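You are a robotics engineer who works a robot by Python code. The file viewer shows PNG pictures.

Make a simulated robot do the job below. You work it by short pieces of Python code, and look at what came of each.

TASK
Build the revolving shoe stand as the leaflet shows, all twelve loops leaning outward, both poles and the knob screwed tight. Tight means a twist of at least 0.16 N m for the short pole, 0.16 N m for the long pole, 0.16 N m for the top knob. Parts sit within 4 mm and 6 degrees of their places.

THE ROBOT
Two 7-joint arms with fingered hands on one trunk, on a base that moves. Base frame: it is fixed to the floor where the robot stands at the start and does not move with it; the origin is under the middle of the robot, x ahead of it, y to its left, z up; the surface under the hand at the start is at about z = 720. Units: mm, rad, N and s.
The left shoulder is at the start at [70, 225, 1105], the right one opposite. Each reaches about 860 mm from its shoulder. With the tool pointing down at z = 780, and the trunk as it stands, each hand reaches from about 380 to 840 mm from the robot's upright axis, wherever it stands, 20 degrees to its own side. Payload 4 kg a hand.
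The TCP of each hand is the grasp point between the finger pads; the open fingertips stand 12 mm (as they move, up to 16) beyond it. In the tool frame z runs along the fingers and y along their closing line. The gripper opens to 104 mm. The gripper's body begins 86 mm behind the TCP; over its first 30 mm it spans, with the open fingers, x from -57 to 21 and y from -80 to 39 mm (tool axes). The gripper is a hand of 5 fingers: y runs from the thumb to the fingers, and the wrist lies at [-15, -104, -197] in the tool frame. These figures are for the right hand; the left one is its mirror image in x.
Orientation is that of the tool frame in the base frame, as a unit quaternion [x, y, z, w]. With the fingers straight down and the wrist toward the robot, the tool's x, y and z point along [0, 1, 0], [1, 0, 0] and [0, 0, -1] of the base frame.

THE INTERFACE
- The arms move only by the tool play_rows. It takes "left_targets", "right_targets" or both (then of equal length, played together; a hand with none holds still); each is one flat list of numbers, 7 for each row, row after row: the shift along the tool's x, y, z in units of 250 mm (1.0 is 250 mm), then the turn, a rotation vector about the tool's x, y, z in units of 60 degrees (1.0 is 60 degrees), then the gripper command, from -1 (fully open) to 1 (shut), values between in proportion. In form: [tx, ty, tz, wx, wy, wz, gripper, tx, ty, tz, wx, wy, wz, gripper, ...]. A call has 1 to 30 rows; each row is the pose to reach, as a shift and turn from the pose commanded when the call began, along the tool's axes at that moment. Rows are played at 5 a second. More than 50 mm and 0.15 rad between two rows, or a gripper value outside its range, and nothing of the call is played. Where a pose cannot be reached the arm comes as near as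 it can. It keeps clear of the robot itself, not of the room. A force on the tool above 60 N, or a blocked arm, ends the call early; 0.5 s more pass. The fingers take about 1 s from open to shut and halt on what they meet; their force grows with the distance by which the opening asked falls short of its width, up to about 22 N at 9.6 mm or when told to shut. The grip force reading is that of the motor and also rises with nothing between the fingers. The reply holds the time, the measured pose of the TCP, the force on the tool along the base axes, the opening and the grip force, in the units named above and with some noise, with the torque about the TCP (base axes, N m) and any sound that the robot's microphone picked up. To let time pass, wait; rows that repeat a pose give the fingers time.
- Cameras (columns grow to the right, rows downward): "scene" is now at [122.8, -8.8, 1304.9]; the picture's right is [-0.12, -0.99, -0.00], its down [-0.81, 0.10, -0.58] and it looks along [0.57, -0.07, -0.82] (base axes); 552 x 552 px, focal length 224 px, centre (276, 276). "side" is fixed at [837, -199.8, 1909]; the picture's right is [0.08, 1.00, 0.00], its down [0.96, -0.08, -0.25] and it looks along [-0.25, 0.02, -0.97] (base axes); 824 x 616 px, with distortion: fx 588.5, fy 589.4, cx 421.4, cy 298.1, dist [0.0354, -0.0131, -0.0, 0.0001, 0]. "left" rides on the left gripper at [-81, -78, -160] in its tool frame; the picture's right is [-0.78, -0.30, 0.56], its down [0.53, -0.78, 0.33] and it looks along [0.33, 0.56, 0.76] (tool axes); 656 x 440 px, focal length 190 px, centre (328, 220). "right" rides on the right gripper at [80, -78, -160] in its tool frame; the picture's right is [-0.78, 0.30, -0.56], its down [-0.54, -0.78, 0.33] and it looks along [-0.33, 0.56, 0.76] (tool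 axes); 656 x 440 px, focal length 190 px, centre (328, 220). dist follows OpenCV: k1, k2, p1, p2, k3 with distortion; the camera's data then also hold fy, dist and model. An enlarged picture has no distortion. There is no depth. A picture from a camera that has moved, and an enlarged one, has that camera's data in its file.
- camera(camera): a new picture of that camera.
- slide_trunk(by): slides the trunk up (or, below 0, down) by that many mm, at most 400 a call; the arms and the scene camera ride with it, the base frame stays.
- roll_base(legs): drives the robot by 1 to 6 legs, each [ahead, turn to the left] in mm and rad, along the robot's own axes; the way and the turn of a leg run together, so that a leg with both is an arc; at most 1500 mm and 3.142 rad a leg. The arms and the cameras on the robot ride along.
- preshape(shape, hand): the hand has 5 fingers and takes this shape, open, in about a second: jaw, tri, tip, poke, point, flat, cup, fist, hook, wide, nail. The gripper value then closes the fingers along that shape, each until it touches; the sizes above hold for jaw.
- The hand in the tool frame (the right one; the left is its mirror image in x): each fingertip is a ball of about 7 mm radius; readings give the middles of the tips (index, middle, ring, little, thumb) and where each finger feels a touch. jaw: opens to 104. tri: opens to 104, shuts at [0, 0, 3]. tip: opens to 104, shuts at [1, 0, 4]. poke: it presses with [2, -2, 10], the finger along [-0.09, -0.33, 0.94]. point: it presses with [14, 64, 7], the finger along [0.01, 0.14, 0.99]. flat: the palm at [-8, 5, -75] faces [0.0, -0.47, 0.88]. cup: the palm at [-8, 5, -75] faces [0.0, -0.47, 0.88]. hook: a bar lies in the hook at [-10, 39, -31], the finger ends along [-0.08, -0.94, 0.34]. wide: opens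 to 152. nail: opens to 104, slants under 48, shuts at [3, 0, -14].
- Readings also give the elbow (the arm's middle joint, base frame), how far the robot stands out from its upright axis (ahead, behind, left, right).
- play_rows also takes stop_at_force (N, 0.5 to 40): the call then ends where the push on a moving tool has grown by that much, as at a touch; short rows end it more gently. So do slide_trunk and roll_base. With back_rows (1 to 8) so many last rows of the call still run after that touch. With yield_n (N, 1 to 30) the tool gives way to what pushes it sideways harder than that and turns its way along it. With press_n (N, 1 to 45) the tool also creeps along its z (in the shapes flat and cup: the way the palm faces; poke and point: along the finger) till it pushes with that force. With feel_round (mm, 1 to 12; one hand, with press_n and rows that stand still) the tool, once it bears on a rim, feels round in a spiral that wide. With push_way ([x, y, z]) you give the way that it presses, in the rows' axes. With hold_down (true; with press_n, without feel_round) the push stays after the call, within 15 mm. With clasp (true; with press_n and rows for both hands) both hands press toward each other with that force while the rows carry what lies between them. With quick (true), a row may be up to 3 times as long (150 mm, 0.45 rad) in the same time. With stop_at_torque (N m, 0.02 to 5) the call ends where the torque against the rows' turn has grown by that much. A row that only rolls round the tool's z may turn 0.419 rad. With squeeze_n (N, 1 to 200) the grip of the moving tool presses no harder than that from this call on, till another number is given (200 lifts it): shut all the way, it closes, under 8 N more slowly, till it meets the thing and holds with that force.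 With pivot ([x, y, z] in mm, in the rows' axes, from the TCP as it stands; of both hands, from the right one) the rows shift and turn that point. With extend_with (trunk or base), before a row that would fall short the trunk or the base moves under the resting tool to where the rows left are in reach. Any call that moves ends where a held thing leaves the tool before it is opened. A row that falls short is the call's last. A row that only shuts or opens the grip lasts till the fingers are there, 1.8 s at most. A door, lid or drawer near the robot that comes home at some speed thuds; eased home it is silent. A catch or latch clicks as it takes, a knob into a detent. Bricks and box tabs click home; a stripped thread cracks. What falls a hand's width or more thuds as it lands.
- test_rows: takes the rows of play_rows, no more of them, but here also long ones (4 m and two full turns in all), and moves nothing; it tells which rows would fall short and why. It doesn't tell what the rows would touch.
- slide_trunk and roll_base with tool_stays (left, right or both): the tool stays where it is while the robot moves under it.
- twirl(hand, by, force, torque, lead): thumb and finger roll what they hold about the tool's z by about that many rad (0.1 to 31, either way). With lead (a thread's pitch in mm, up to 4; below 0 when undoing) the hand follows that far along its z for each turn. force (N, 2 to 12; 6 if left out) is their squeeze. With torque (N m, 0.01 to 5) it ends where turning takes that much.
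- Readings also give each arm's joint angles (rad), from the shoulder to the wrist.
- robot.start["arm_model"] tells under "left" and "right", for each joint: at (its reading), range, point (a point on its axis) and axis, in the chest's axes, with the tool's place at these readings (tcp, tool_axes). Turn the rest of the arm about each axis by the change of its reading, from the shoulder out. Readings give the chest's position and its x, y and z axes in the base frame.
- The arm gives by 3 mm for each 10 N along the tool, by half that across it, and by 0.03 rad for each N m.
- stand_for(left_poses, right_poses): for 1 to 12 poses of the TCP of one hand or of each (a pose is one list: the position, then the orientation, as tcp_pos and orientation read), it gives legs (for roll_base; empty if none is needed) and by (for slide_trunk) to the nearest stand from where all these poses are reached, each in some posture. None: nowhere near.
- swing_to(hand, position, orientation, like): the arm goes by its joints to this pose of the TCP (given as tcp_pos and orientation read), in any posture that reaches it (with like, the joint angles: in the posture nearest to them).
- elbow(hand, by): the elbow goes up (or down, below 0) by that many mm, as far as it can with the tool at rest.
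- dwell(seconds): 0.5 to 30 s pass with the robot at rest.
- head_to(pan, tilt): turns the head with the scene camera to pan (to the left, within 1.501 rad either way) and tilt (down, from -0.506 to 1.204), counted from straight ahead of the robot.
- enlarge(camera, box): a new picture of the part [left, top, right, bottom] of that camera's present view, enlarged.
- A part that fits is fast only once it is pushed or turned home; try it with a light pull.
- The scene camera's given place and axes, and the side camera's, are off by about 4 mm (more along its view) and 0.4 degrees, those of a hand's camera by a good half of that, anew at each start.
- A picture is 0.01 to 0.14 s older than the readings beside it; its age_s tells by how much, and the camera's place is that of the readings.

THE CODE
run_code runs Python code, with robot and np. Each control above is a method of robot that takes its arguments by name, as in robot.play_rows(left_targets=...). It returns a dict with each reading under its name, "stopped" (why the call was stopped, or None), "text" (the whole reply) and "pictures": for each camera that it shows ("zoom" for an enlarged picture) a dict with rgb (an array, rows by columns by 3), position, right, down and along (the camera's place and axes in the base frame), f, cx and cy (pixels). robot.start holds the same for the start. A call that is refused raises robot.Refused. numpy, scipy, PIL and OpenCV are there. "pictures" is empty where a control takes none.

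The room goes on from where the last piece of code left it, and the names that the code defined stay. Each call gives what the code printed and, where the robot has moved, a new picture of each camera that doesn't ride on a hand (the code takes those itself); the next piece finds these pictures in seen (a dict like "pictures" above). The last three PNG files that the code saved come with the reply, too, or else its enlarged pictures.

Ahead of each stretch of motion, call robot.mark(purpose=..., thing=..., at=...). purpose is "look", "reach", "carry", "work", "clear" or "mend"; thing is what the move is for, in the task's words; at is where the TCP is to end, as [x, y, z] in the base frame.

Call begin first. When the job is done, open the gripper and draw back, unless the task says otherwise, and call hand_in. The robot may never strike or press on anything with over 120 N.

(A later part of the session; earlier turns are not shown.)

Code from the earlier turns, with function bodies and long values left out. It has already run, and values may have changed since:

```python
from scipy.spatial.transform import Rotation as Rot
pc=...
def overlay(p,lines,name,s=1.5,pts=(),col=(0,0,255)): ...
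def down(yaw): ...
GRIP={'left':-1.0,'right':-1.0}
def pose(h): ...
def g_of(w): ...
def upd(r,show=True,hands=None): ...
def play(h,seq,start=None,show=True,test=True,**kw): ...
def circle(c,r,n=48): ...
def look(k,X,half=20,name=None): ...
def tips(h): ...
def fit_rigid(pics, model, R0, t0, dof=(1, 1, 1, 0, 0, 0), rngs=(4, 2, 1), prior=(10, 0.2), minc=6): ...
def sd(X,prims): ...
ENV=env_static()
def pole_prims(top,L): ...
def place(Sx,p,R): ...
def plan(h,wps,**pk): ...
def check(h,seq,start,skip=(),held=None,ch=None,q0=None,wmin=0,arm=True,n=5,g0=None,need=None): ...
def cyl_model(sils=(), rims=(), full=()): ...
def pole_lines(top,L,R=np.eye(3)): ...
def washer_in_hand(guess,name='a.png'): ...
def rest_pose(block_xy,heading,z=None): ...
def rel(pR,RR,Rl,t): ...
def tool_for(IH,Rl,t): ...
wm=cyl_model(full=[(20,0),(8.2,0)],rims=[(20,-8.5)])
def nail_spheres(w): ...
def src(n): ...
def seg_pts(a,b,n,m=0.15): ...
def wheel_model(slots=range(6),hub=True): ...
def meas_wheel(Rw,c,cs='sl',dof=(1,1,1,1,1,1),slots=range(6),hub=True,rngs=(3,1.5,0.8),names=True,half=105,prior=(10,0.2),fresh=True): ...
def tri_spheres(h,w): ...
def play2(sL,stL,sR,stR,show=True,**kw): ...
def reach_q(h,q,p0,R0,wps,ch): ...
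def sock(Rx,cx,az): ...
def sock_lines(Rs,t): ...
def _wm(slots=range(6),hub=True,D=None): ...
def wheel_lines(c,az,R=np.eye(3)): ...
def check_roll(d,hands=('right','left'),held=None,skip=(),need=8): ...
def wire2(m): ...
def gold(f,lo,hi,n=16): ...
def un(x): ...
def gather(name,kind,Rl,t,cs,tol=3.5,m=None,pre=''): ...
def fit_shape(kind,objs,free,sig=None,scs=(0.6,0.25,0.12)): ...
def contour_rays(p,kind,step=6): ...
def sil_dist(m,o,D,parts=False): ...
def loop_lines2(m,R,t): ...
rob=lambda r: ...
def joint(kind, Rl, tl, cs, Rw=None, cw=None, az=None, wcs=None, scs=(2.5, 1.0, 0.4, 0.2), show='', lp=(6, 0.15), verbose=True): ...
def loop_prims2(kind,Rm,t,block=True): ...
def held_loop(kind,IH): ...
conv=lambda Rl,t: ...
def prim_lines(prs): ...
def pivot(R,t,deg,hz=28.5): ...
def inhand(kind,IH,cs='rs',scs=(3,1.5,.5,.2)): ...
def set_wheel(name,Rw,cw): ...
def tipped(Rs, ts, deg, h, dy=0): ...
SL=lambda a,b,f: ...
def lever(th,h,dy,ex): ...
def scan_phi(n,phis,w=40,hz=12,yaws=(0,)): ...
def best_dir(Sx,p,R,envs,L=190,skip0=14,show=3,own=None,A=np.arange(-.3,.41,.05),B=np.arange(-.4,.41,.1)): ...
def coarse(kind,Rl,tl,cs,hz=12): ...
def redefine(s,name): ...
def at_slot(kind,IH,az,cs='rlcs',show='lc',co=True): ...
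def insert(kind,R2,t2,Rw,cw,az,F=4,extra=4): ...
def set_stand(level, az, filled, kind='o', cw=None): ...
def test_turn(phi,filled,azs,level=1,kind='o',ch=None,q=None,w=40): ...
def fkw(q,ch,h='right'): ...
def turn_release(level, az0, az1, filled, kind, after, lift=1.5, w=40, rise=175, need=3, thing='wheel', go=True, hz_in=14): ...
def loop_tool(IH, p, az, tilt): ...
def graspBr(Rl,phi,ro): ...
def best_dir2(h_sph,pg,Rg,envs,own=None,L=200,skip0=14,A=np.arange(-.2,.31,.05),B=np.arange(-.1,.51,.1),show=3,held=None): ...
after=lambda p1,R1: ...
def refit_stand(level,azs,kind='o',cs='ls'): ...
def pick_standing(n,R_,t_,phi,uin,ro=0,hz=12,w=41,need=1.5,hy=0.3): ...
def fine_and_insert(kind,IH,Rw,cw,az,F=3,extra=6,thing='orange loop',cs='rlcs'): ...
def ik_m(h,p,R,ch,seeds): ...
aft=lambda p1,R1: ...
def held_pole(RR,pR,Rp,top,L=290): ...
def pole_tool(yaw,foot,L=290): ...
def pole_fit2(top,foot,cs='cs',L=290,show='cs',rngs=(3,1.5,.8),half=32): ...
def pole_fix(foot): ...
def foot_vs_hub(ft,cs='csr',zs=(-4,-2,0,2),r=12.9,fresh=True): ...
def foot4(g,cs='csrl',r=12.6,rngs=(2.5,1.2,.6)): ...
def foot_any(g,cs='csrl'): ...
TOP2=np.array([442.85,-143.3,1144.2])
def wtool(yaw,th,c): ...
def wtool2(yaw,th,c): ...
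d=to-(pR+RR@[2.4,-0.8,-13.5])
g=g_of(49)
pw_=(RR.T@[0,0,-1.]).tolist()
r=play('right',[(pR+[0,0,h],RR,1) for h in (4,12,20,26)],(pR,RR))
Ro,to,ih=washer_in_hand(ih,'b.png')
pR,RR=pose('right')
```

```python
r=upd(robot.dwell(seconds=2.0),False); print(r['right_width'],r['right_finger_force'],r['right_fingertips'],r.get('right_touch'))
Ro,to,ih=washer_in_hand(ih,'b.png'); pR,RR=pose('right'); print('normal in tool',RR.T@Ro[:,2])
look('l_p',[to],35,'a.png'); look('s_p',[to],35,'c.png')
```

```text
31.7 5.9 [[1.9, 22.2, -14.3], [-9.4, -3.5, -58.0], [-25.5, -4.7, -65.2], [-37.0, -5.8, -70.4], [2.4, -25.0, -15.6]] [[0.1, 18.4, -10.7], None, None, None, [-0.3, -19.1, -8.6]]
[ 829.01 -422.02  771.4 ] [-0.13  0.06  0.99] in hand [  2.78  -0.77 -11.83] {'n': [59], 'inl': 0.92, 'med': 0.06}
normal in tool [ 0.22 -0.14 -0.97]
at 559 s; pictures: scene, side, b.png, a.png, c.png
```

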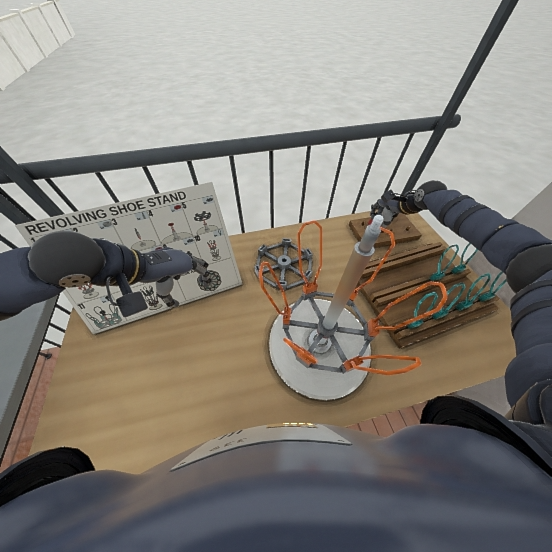

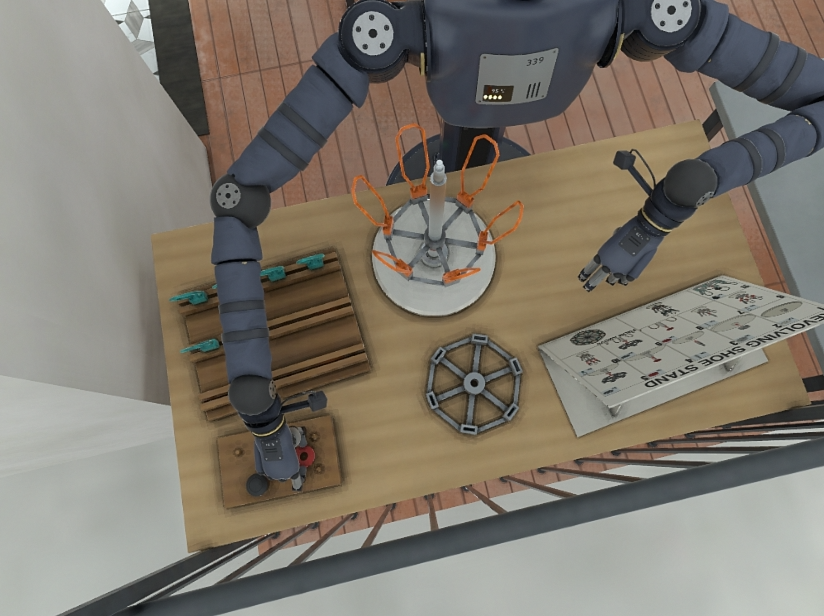

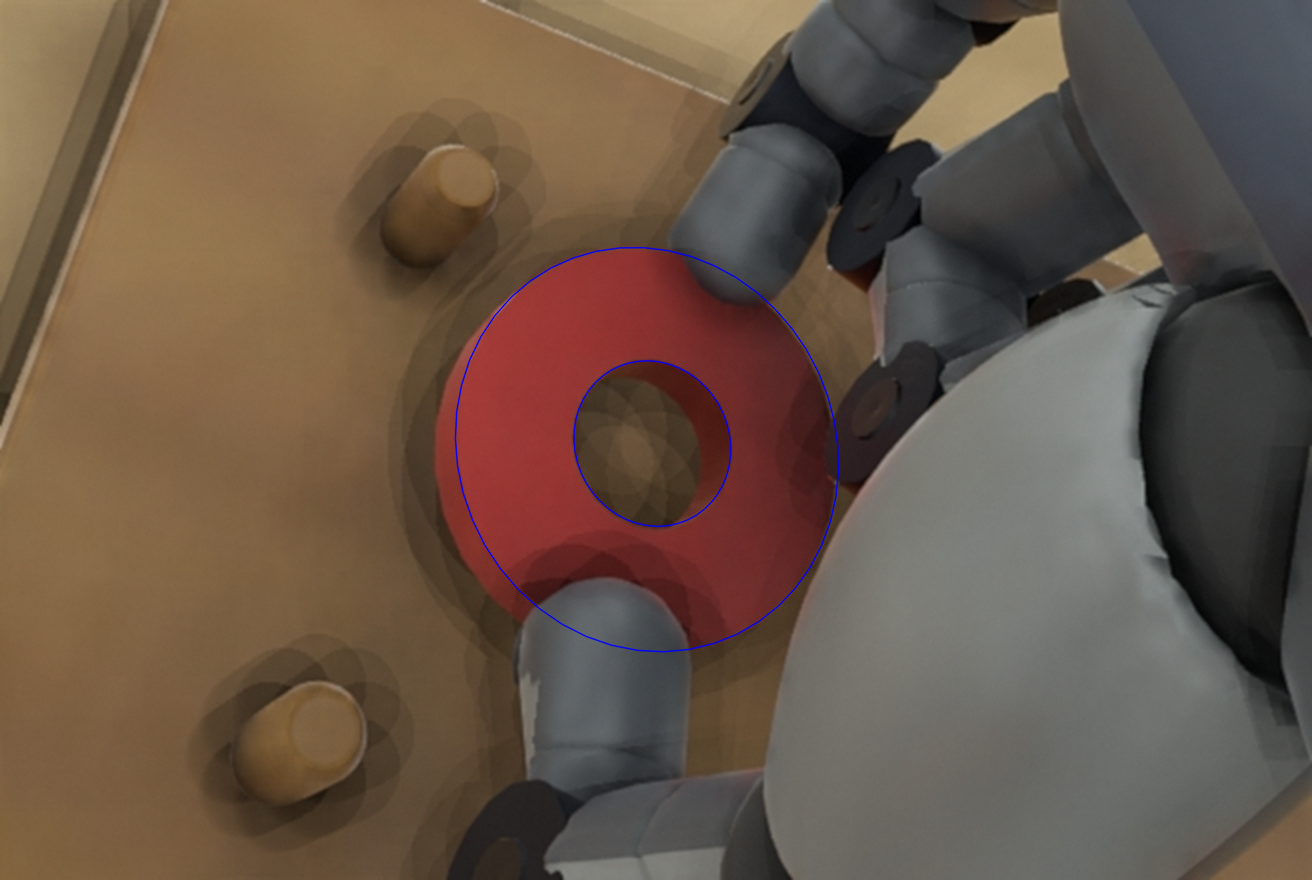

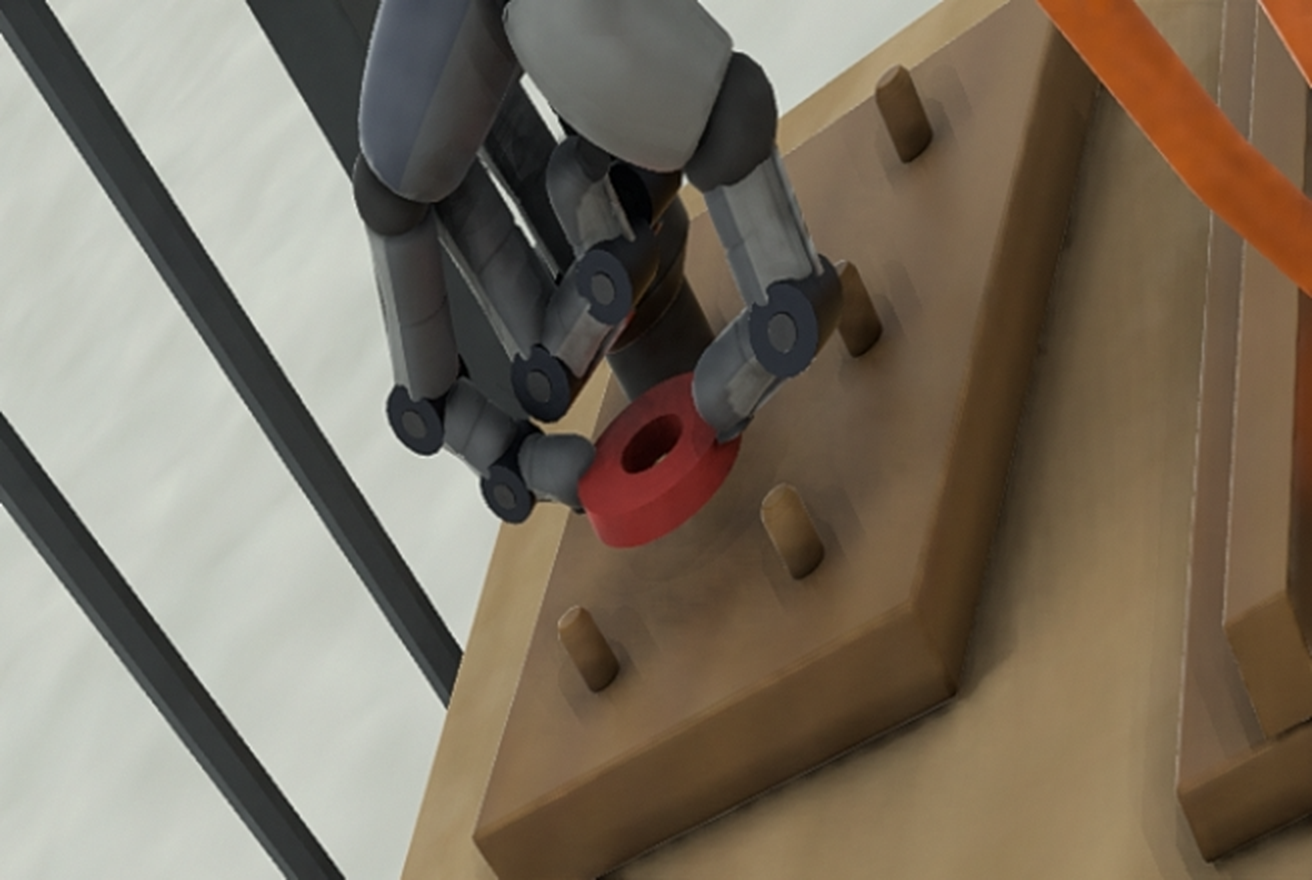

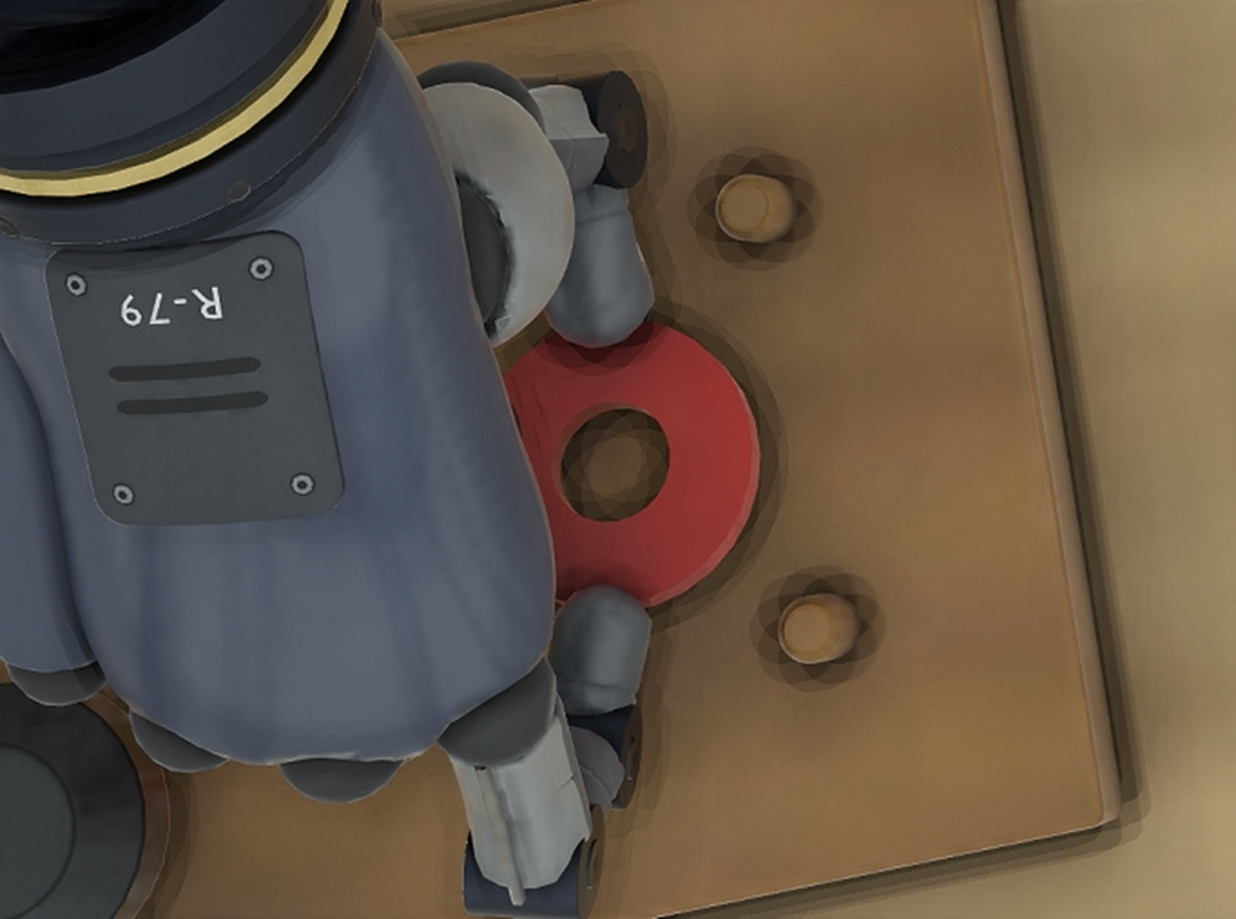

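```python
T_=tips('right'); look('l_p',[T_[4]+[5,0,-6]],12,'a.png'); look('l_q',[T_[0]+[-5,0,-5]],12,'b.png'); look('c_q',[to],25,'c.png')
F=[pc['r_p'],look('l_p',[to],30),look('s_p',[to],30)]
print(fit_rigid(F,wm,Ro,to,dof=(1,1,1,1,1,0),rngs=(3,1.5,.7)))
```

```text
(array([[ 1.  , -0.  , -0.06],
       [ 0.  ,  1.  ,  0.06],
       [ 0.06, -0.06,  1.  ]]), array([ 829.77, -422.2 ,  770.8 ]), {'n': [55, 53, 44], 'inl': 0.71, 'med': 0.21})
at 559 s; pictures: a.png, b.png, c.png
```

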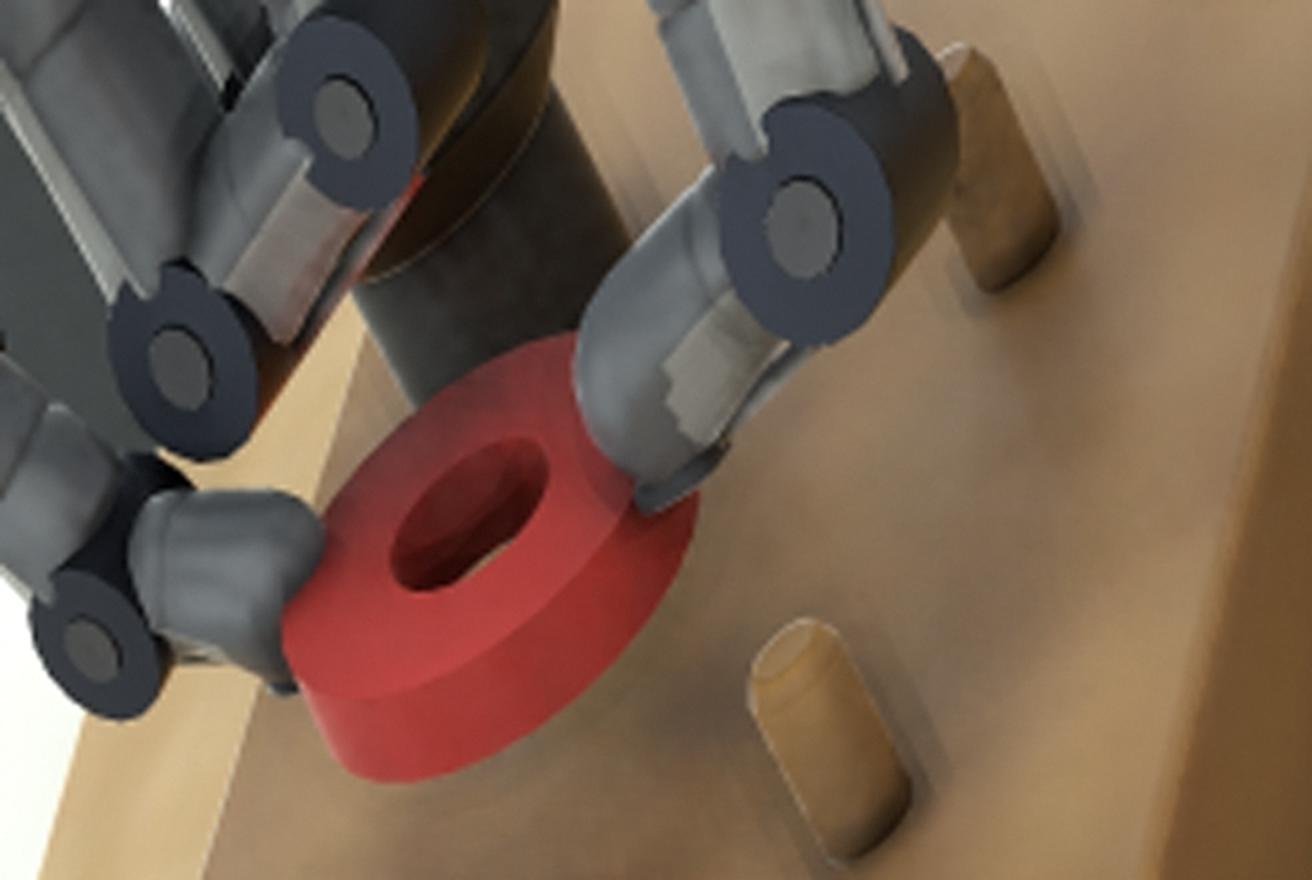

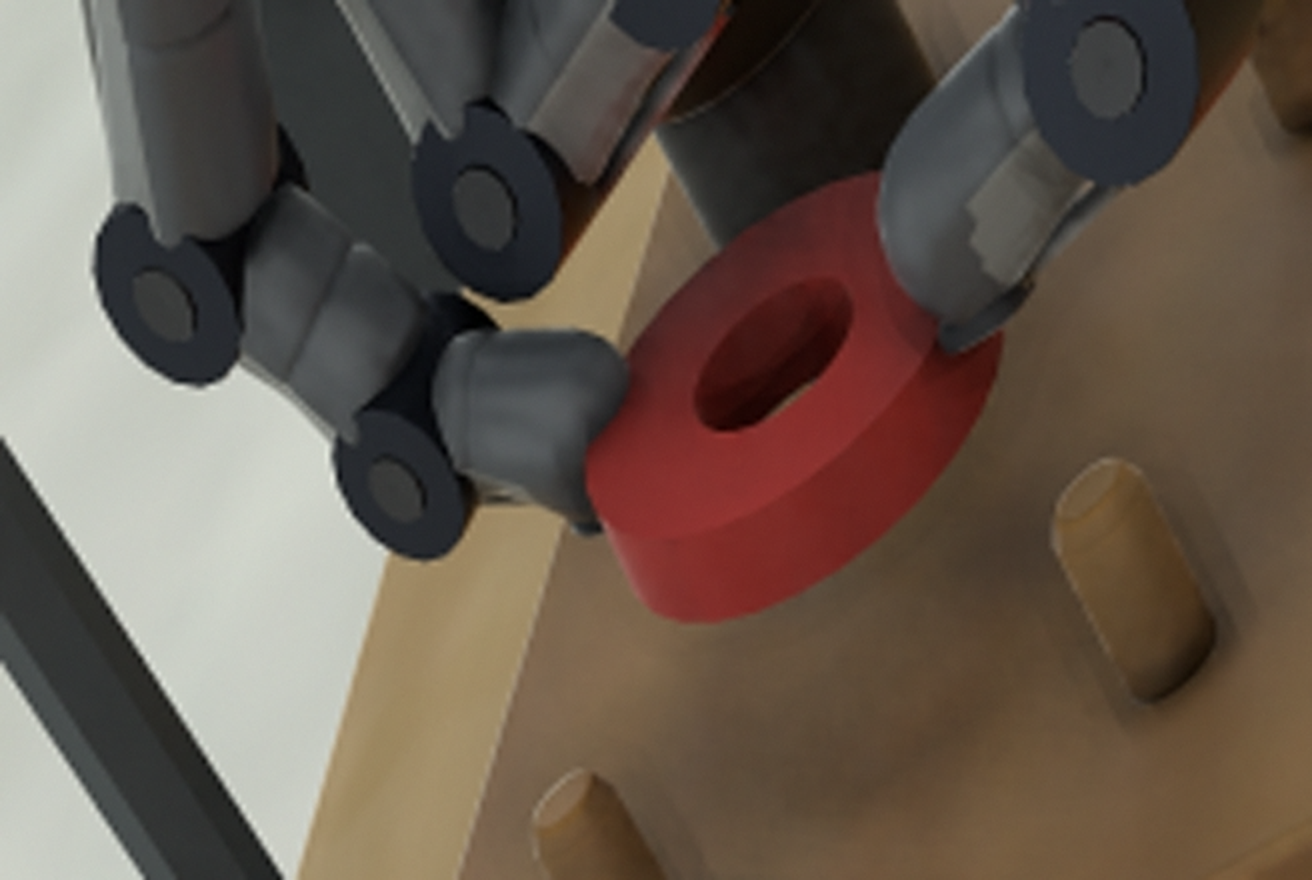

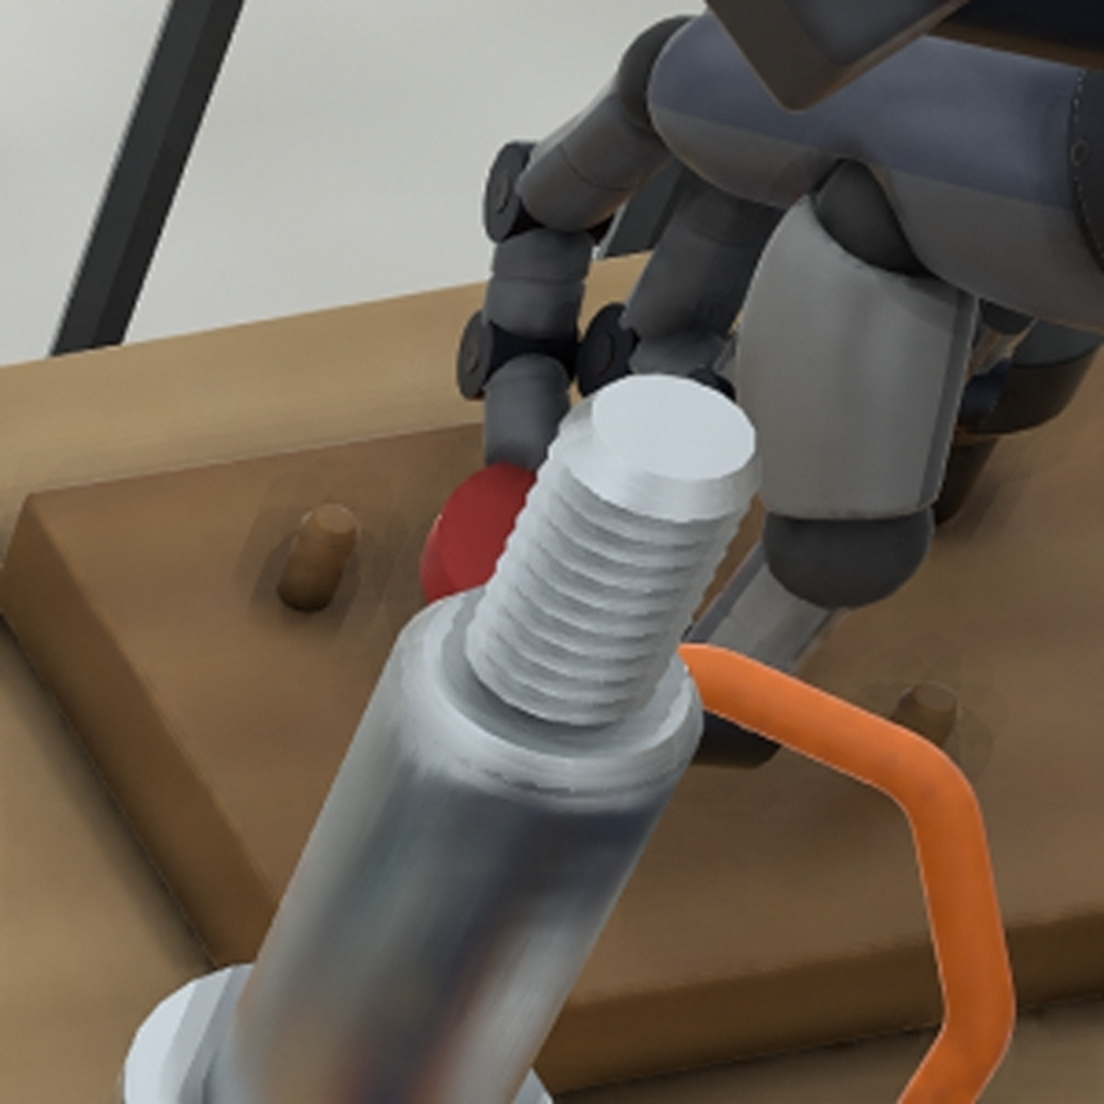

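```python
pR,RR=pose('right'); WN=np.array([0.21,-0.09,-0.97]); WN/=np.linalg.norm(WN); WC=np.array([2.7,-0.6,-11.6])
def wash_tool(yaw,topc):
    Rz=down(yaw); v=Rz@WN; R=Rot.from_rotvec(np.cross(v,[0,0,1.])/np.linalg.norm(np.cross(v,[0,0,1.]))*np.arccos(v[2])).as_matrix()@Rz
    return np.array(topc)-R@WC,R
TOP2=np.array([442.6,-143.3,1144.15]); ENV['pole2']=pole_prims(TOP2,291)
p1,R1=wash_tool(80,TOP2+[0,0,14]); HW=np.array([[WC[0],WC[1],WC[2]+4.5,20.]])
wps=[(pR+[-15,10,70],None,None),(np.array([680,-300,1040]),SL(RR,R1,0.3),None),(np.array([540,-205,1165]),SL(RR,R1,0.75),None),(p1+[12,-6,22],R1,None),(p1,R1,None)]
seq,s0=plan('right',wps,step=32,rstep=0.1,ease=(4,5),blend=30); check('right',seq[2:],seq[1][:2],held=HW,n=6,skip=('board','pole2'),need=10)
print([round(float((sd(place(nail_spheres(34),p,R)[:,:3],ENV['pole2'])-nail_spheres(34)[:,3]).min())) for p,R,_ in seq[-8:]],[round((p+R@WC)[2]-9-TOP2[2]) for p,R,_ in seq[-8:]])
r=play('right',seq,s0)
pR,RR=pose('right'); to=pR+RR@WC
F=[look(c+'_p',[to-[0,0,10]],32) for c in 'rcs']
Ro,to,info=fit_rigid(F,wm,np.eye(3),to,dof=(1,1,1,1,1,0),rngs=(4,2,1)); print(to,Ro[:,2],info,RR.T@(to-pR),RR.T@Ro[:,2])
for p,n in zip(F,'abc'): overlay(p,[(to+Ro@(a-to),to+Ro@(b-to)) for a,b in circle(to,20)+circle(to,8.2)]+circle(TOP2,3.9),n+'.png',1.3)
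```

```text
25 rows; ik err 0.0 margin 0.32 j 6 | ['held-pegs:24.6@0', 'hand-pegs:25.2@0', 'hand-knob:34.3@0', 'held-table:56.2@0', 'hand-table:57.5@0', 'held-knob:61.6@0'] q [ 1.78  0.94 -0.96  2.06  2.33 -1.61  0.08]
[98, 72, 48, 33, 24, 19, 14, 13] [22, 25, 26, 25, 20, 14, 8, 5]
t 564.9 stopped: None
   right_tcp_pos: [440.1, -140.5, 1146.5]
   right_contact_force: [-0.4, -0.1, -1.0]
   right_wrist_torque: [0.0, -0.01, -0.02]
   right_width: 31.5
   right_finger_force: 6.1
   right_fingertips: [[1.9, 22.2, -14.3], [-9.4, -3.5, -58.0], [-25.5, -4.7, -65.2], [-37.0, -5.8, -70.4], [2.4, -25.0, -15.6]]
   right_touch: [[-1.3, 17.4, -9.6], -, -, -, [-0.7, -18.7, -7.9]]
   right_joint angles: [1.775, 0.93, -0.951, 2.073, 2.325, -1.602, 0.096]
   right joints allow a turn about the tool's z of: [3.491, -1.571]
[ 440.04 -142.2  1156.4 ] [-0.03 -0.06  1.  ] {'n': [56, 64, 6], 'inl': 0.65, 'med': 0.22} [  2.94  -0.89 -11.98] [ 0.23 -0.16 -0.96]
at 565 s; pictures: scene, side, a.png, b.png, c.png
```

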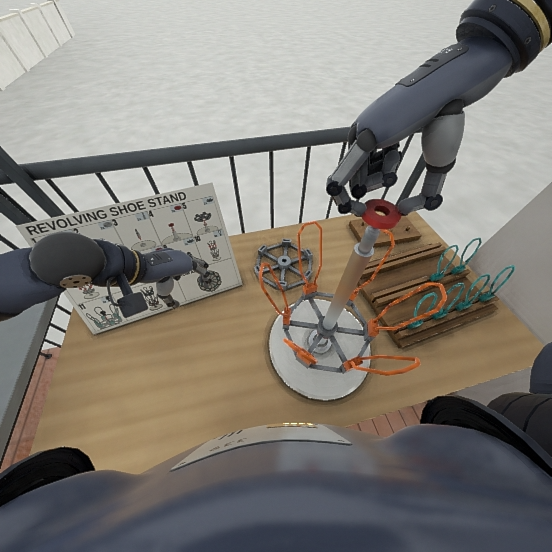

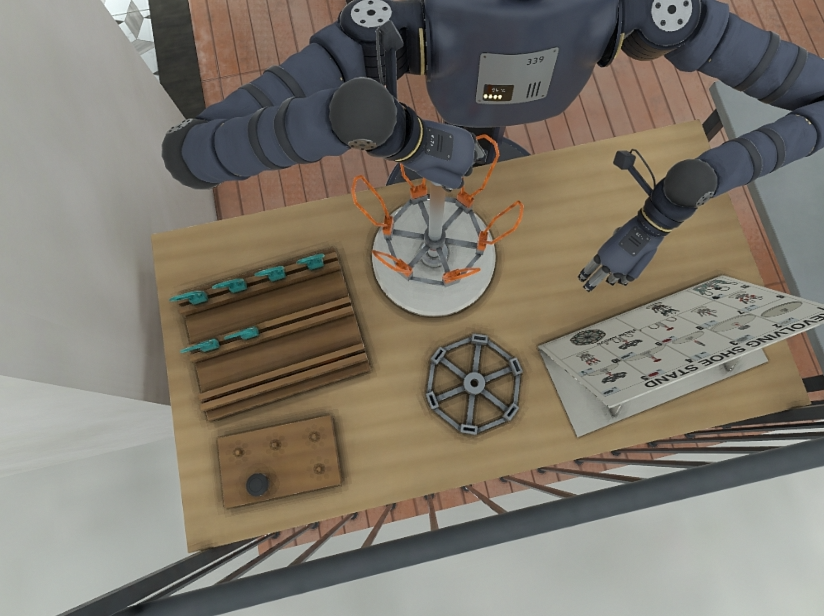

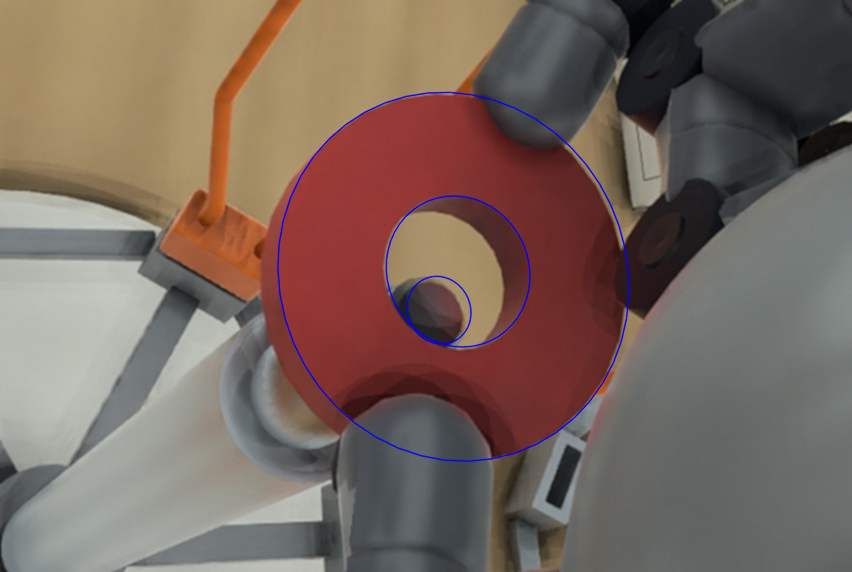

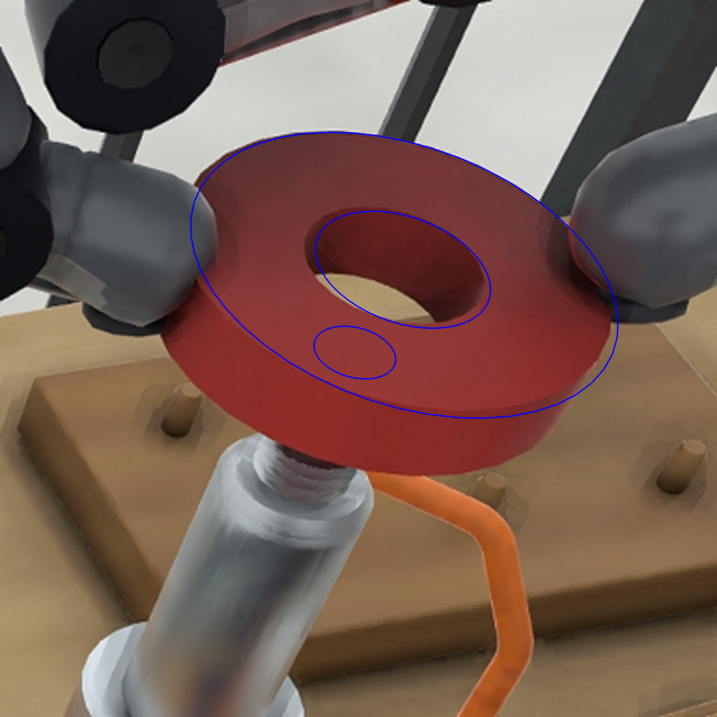

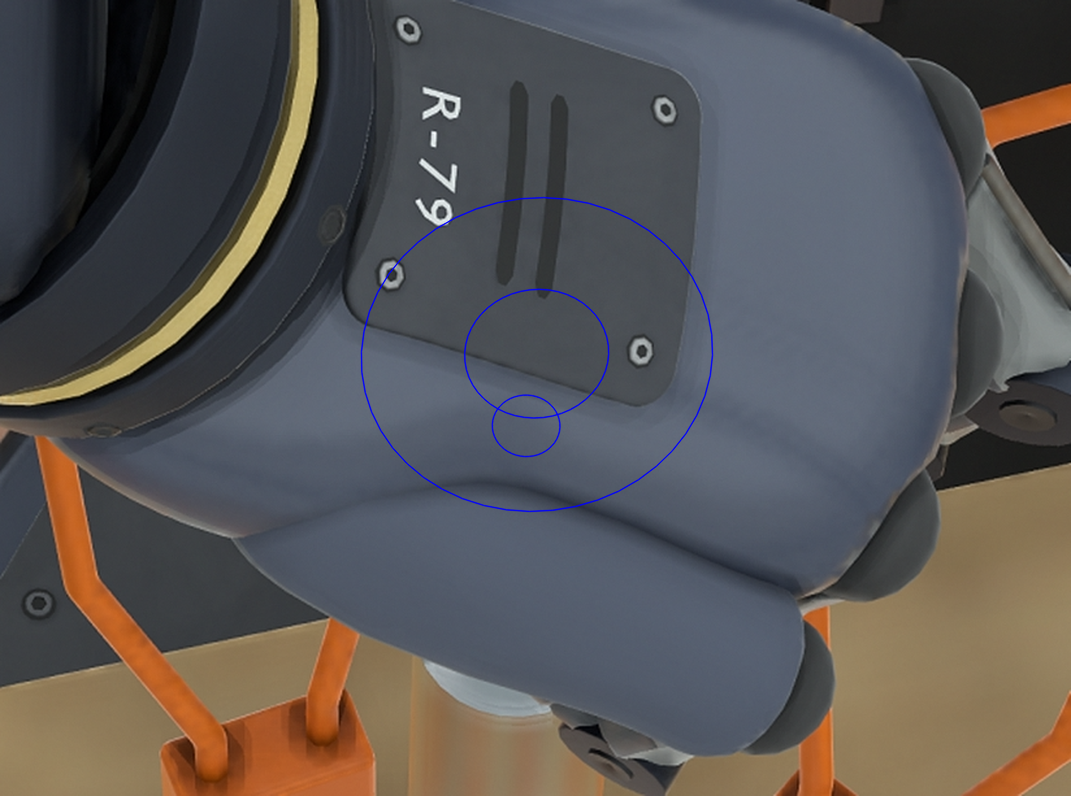

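```python
def shifted(p,d): q=dict(p); q['position']=p['position']-d; return q
def pole_cam(c,mdl,half=32,ctr=-22):
    p=look(c+'_p',[TOP2+[0,0,ctr]],half); _,t_,info=fit_rigid([p],mdl,np.eye(3),TOP2,dof=(1,1,1,0,0,0),rngs=(2.5,1.2,.6),prior=(0.7,.1),minc=4); print(c,'pole seen at',t_-TOP2,info); return shifted(p,t_-TOP2)
wm2=cyl_model(rims=[(20,-9)],full=[(20,0),(8.2,0)])
def washer_vs_pole(Ro,to,stud=True,half=40,ctr=-18):
    mc=cyl_model(sils=[(7.6,-46,-30),(12.6,-70,-55)],rims=[(12.6,-51)])
    F=[pole_cam('r',cyl_model(sils=[(12.6,-110,-60)],rims=[(12.6,-51)],full=[(3.9,0)] if stud else []),half,ctr),pole_cam('c',mc,half,ctr)]
    for p in F: print('  single',[np.round(x,3).tolist() for x in (lambda o:(o[0][:,2],o[1]-TOP2))(fit_rigid([p],wm2,Ro,to,dof=(1,1,1,1,1,0),rngs=(3,1.5,.7),minc=4))])
    Ro,to,info=fit_rigid(F,wm2,Ro,to,dof=(1,1,1,1,1,0),rngs=(3,1.5,.7),minc=4); print('washer top',to-TOP2,'bottom',to-Ro[:,2]*9-TOP2,'normal',Ro[:,2].round(3).tolist(),info)
    for p,n in zip(F,'ab'): overlay(p,[(to+Ro@(a-to),to+Ro@(b-to)) for a,b in circle(to,20)+circle(to,8.2)]+pole_lines(TOP2,290,np.eye(3)),n+'.png',1.6)
    return Ro,to
Ro,to=washer_vs_pole(Ro,to)
```

```text
r pole seen at [-0.13 -0.47 -1.79] {'n': [71], 'inl': 0.93, 'med': 0.07}
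c pole seen at [ 0.14 -0.6   0.13] {'n': [40], 'inl': 0.78, 'med': 0.06}
  single [[-0.033, -0.062, 0.998], [-1.982, 2.033, 12.368]]
  single [[-0.032, -0.046, 0.998], [1.52, -0.511, 9.153]]
washer top [-1.85  2.14 12.04] bottom [-1.68  2.59  3.05] normal [-0.019, -0.05, 0.999] {'n': [60, 68], 'inl': 0.87, 'med': 0.14}
at 565 s; pictures: a.png, b.png
```

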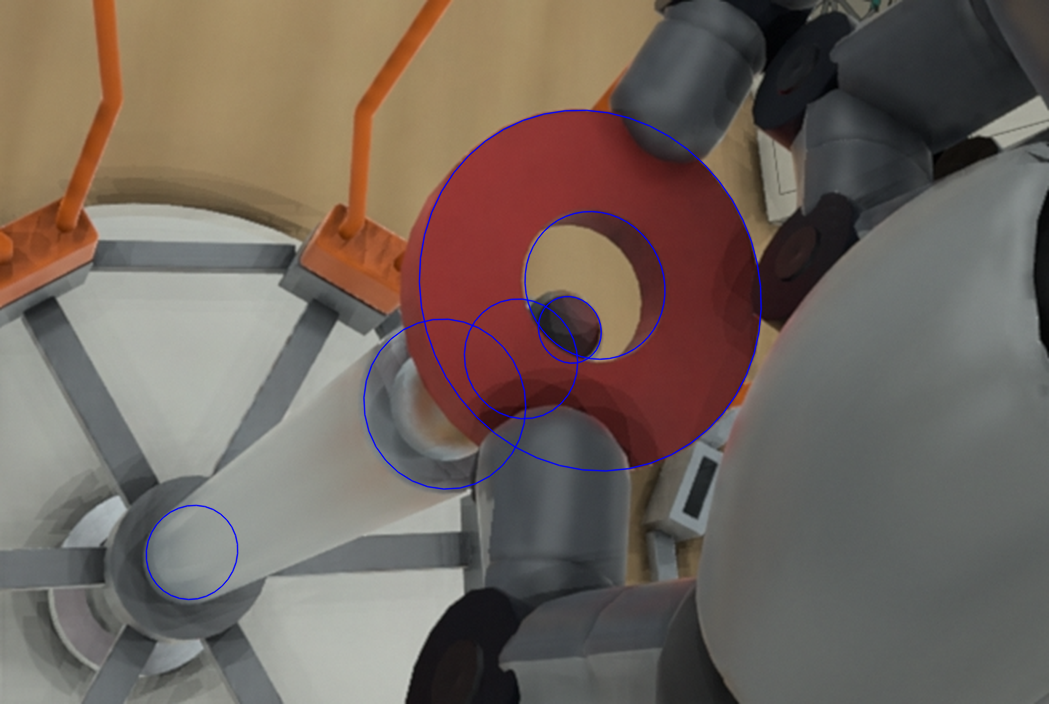

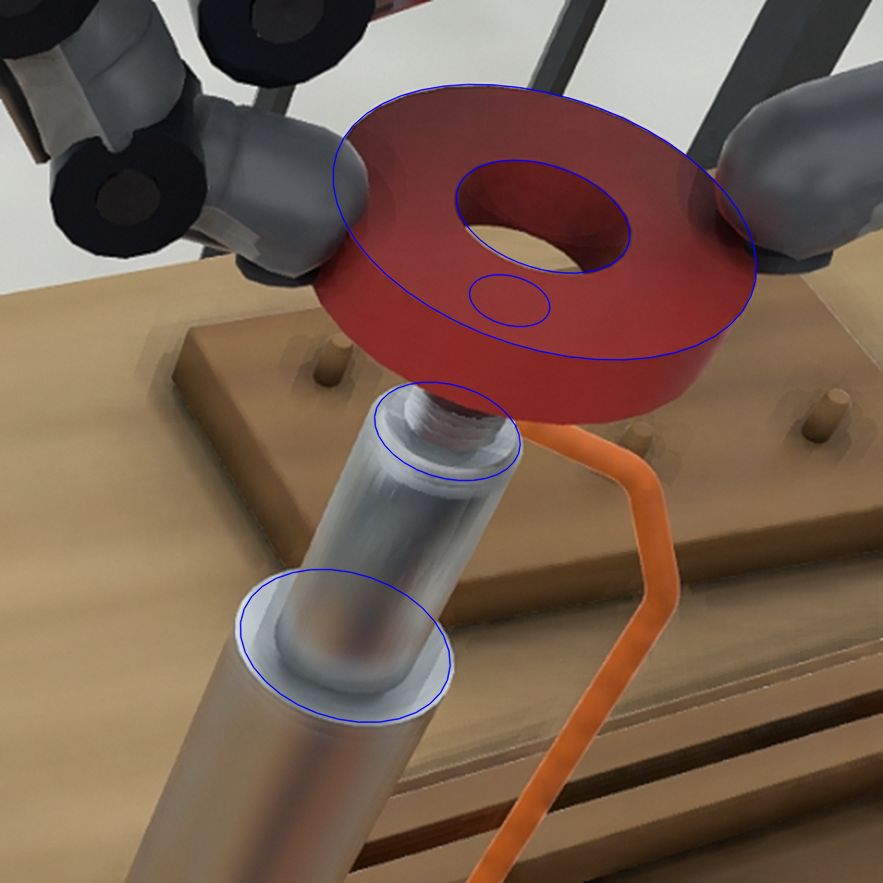

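```python
def wash_to(n,to,bot):
    pR,RR=pose('right'); n=np.array(n)/np.linalg.norm(n); Rc=Rot.from_rotvec(np.cross(n,[0,0,1.])).as_matrix(); b=to-n*9
    return np.array(bot)+Rc@(pR-b),Rc@RR
pR,RR=pose('right'); p1,R1=wash_to([-0.025,-0.053,1],to,TOP2+[0,0,-12]); d=p1-pR
seq=[(pR+d*[a,a,b],SL(RR,R1,a),1) for a,b in ((.5,.03),(1,.17),(1,.5),(1,.83),(1,1))]
r=play('right',seq,(pR,RR),show=False,stop_at_force=2); print(r['stopped'],r['right_contact_force'],r['right_width'],r.get('right_touch'))
Ro,to=washer_vs_pole(np.eye(3),TOP2+[0,0,-3])
```

```text
None [1.0, -0.1, -0.8] 31.5 [[-0.7, 17.7, -9.8], None, None, None, [-1.0, -19.1, -8.3]]
r pole seen at [-0.53  0.18 -0.75] {'n': [71], 'inl': 0.8, 'med': 0.11}
c pole seen at [ 0.1  -0.66  0.13] {'n': [40], 'inl': 0.85, 'med': 0.06}
  single [[-0.014, -0.008, 1.0], [0.203, -0.013, -3.258]]
  single [[-0.015, 0.005, 1.0], [3.664, -3.153, -5.946]]
washer top [ 0.07 -0.19 -2.57] bottom [  0.02  -0.26 -11.57] normal [0.005, 0.007, 1.0] {'n': [61, 67], 'inl': 0.84, 'med': 0.13}
at 566 s; pictures: scene, side, a.png, b.png
```

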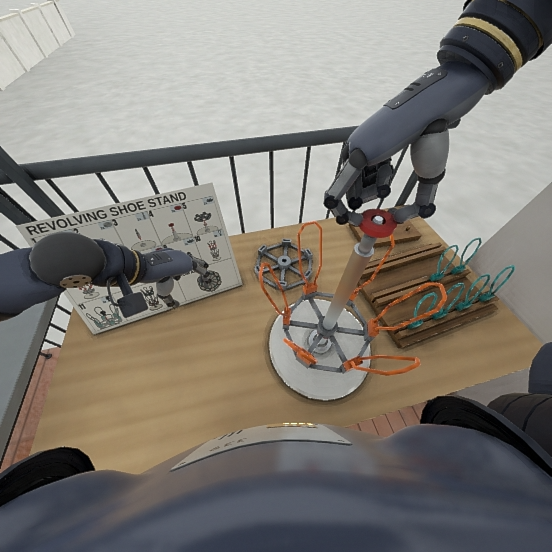

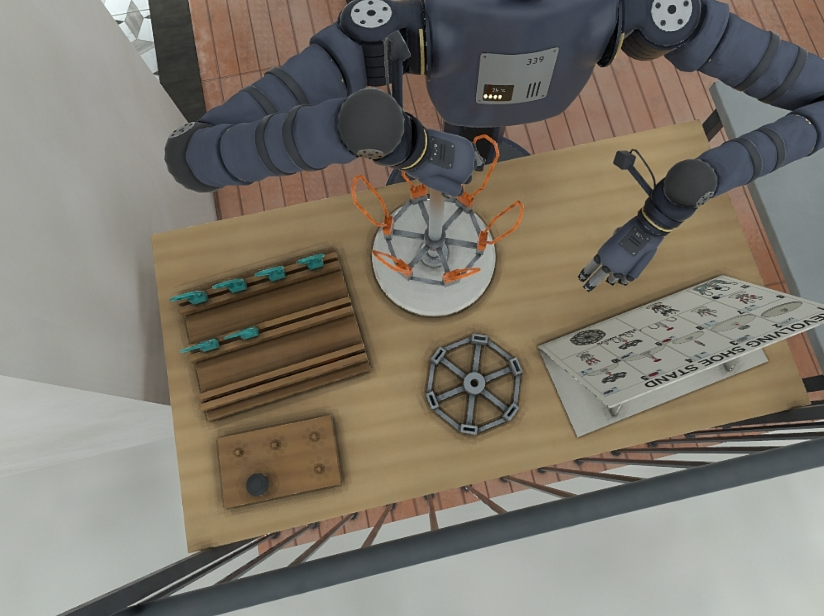

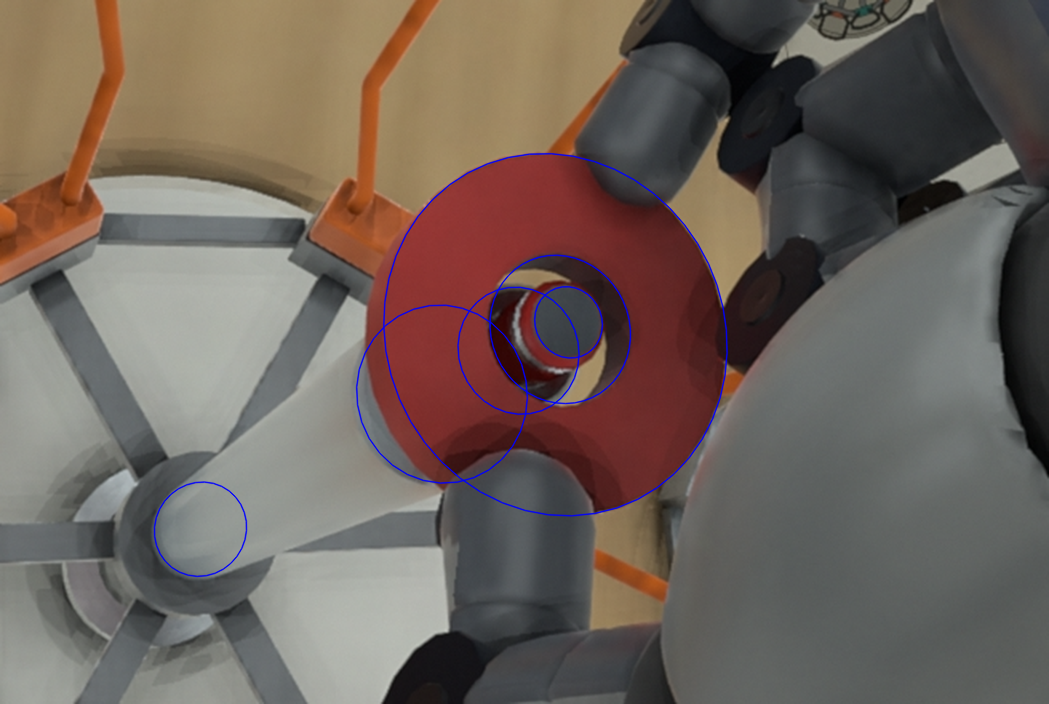

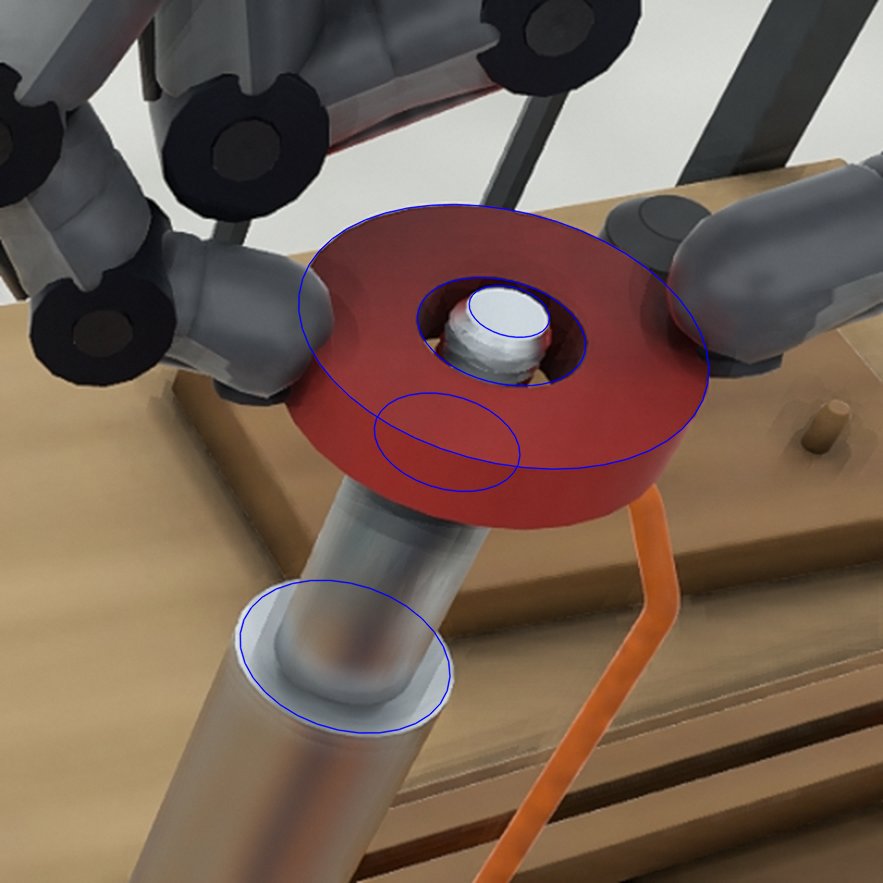

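```python
pR,RR=pose('right'); ofs=(to-pR-RR@np.array([2.8,-0.8,-11.8])); NS=nail_spheres(32); NS=NS[NS[:,2]<-22]
print(ofs,[(h,round(float((sd(place(NS,pR+ofs-[0,0,h],RR)[:,:3],ENV['pole2'])-NS[:,3]).min()),1)) for h in range(10,42,3)])
robot.mark(purpose='work',thing='red washer',at=(pR-[0,0,27]).tolist())
r=play('right',[(pR+[0,0.2,-h],RR,1) for h in (2.5,5,7.5,11,15,19,23,26)],(pR,RR),stop_at_force=2); print(pose('right')[0]-pR)
dz=pose('right')[0][2]-pR[2]; Ro,to=washer_vs_pole(np.eye(3),to+[0,0,dz])
```

```text
[ 0.73  0.01 -0.15] [(10, 4.6), (13, 4.1), (16, 4.1), (19, 4.1), (22, 3.8), (25, 2.2), (28, 1.4), (31, 1.3), (34, 1.3), (37, 1.3), (40, 1.3)]
t 568.1 stopped: None
   right_tcp_pos: [442.2, -143.4, 1105.5]
   right_contact_force: [-0.7, 0.0, -0.4]
   right_wrist_torque: [0.03, 0.01, -0.01]
   right_width: 31.5
   right_finger_force: 5.9
   right_fingertips: [[1.9, 22.2, -14.3], [-9.4, -3.5, -58.0], [-25.5, -4.7, -65.2], [-37.0, -5.8, -70.4], [2.4, -25.0, -15.6]]
   right_touch: [[-0.8, 17.7, -10.0], -, -, -, [-0.8, -19.3, -7.9]]
   right_joint angles: [1.702, 0.951, -0.988, 2.142, 2.262, -1.587, 0.086]
   right joints allow a turn about the tool's z of: [3.665, -1.745]
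[ -0.37  -0.73 -25.95]
r pole seen at [-0.63 -0.45  0.48] {'n': [34], 'inl': 0.68, 'med': 0.21}
c pole seen at [ 0.32 -0.82  0.01] {'n': [34], 'inl': 0.85, 'med': 0.05}
  single [[0.016, 0.119, 0.993], [-0.339, -0.225, -28.162]]
  single [[-0.001, -0.032, 0.999], [3.086, -2.519, -31.735]]
washer top [ -0.31  -0.37 -28.36] bottom [ -0.48   0.21 -37.34] normal [0.018, -0.065, 0.998] {'n': [54, 60], 'inl': 0.65, 'med': 0.26}
at 568 s; pictures: scene, side, a.png, b.png
```

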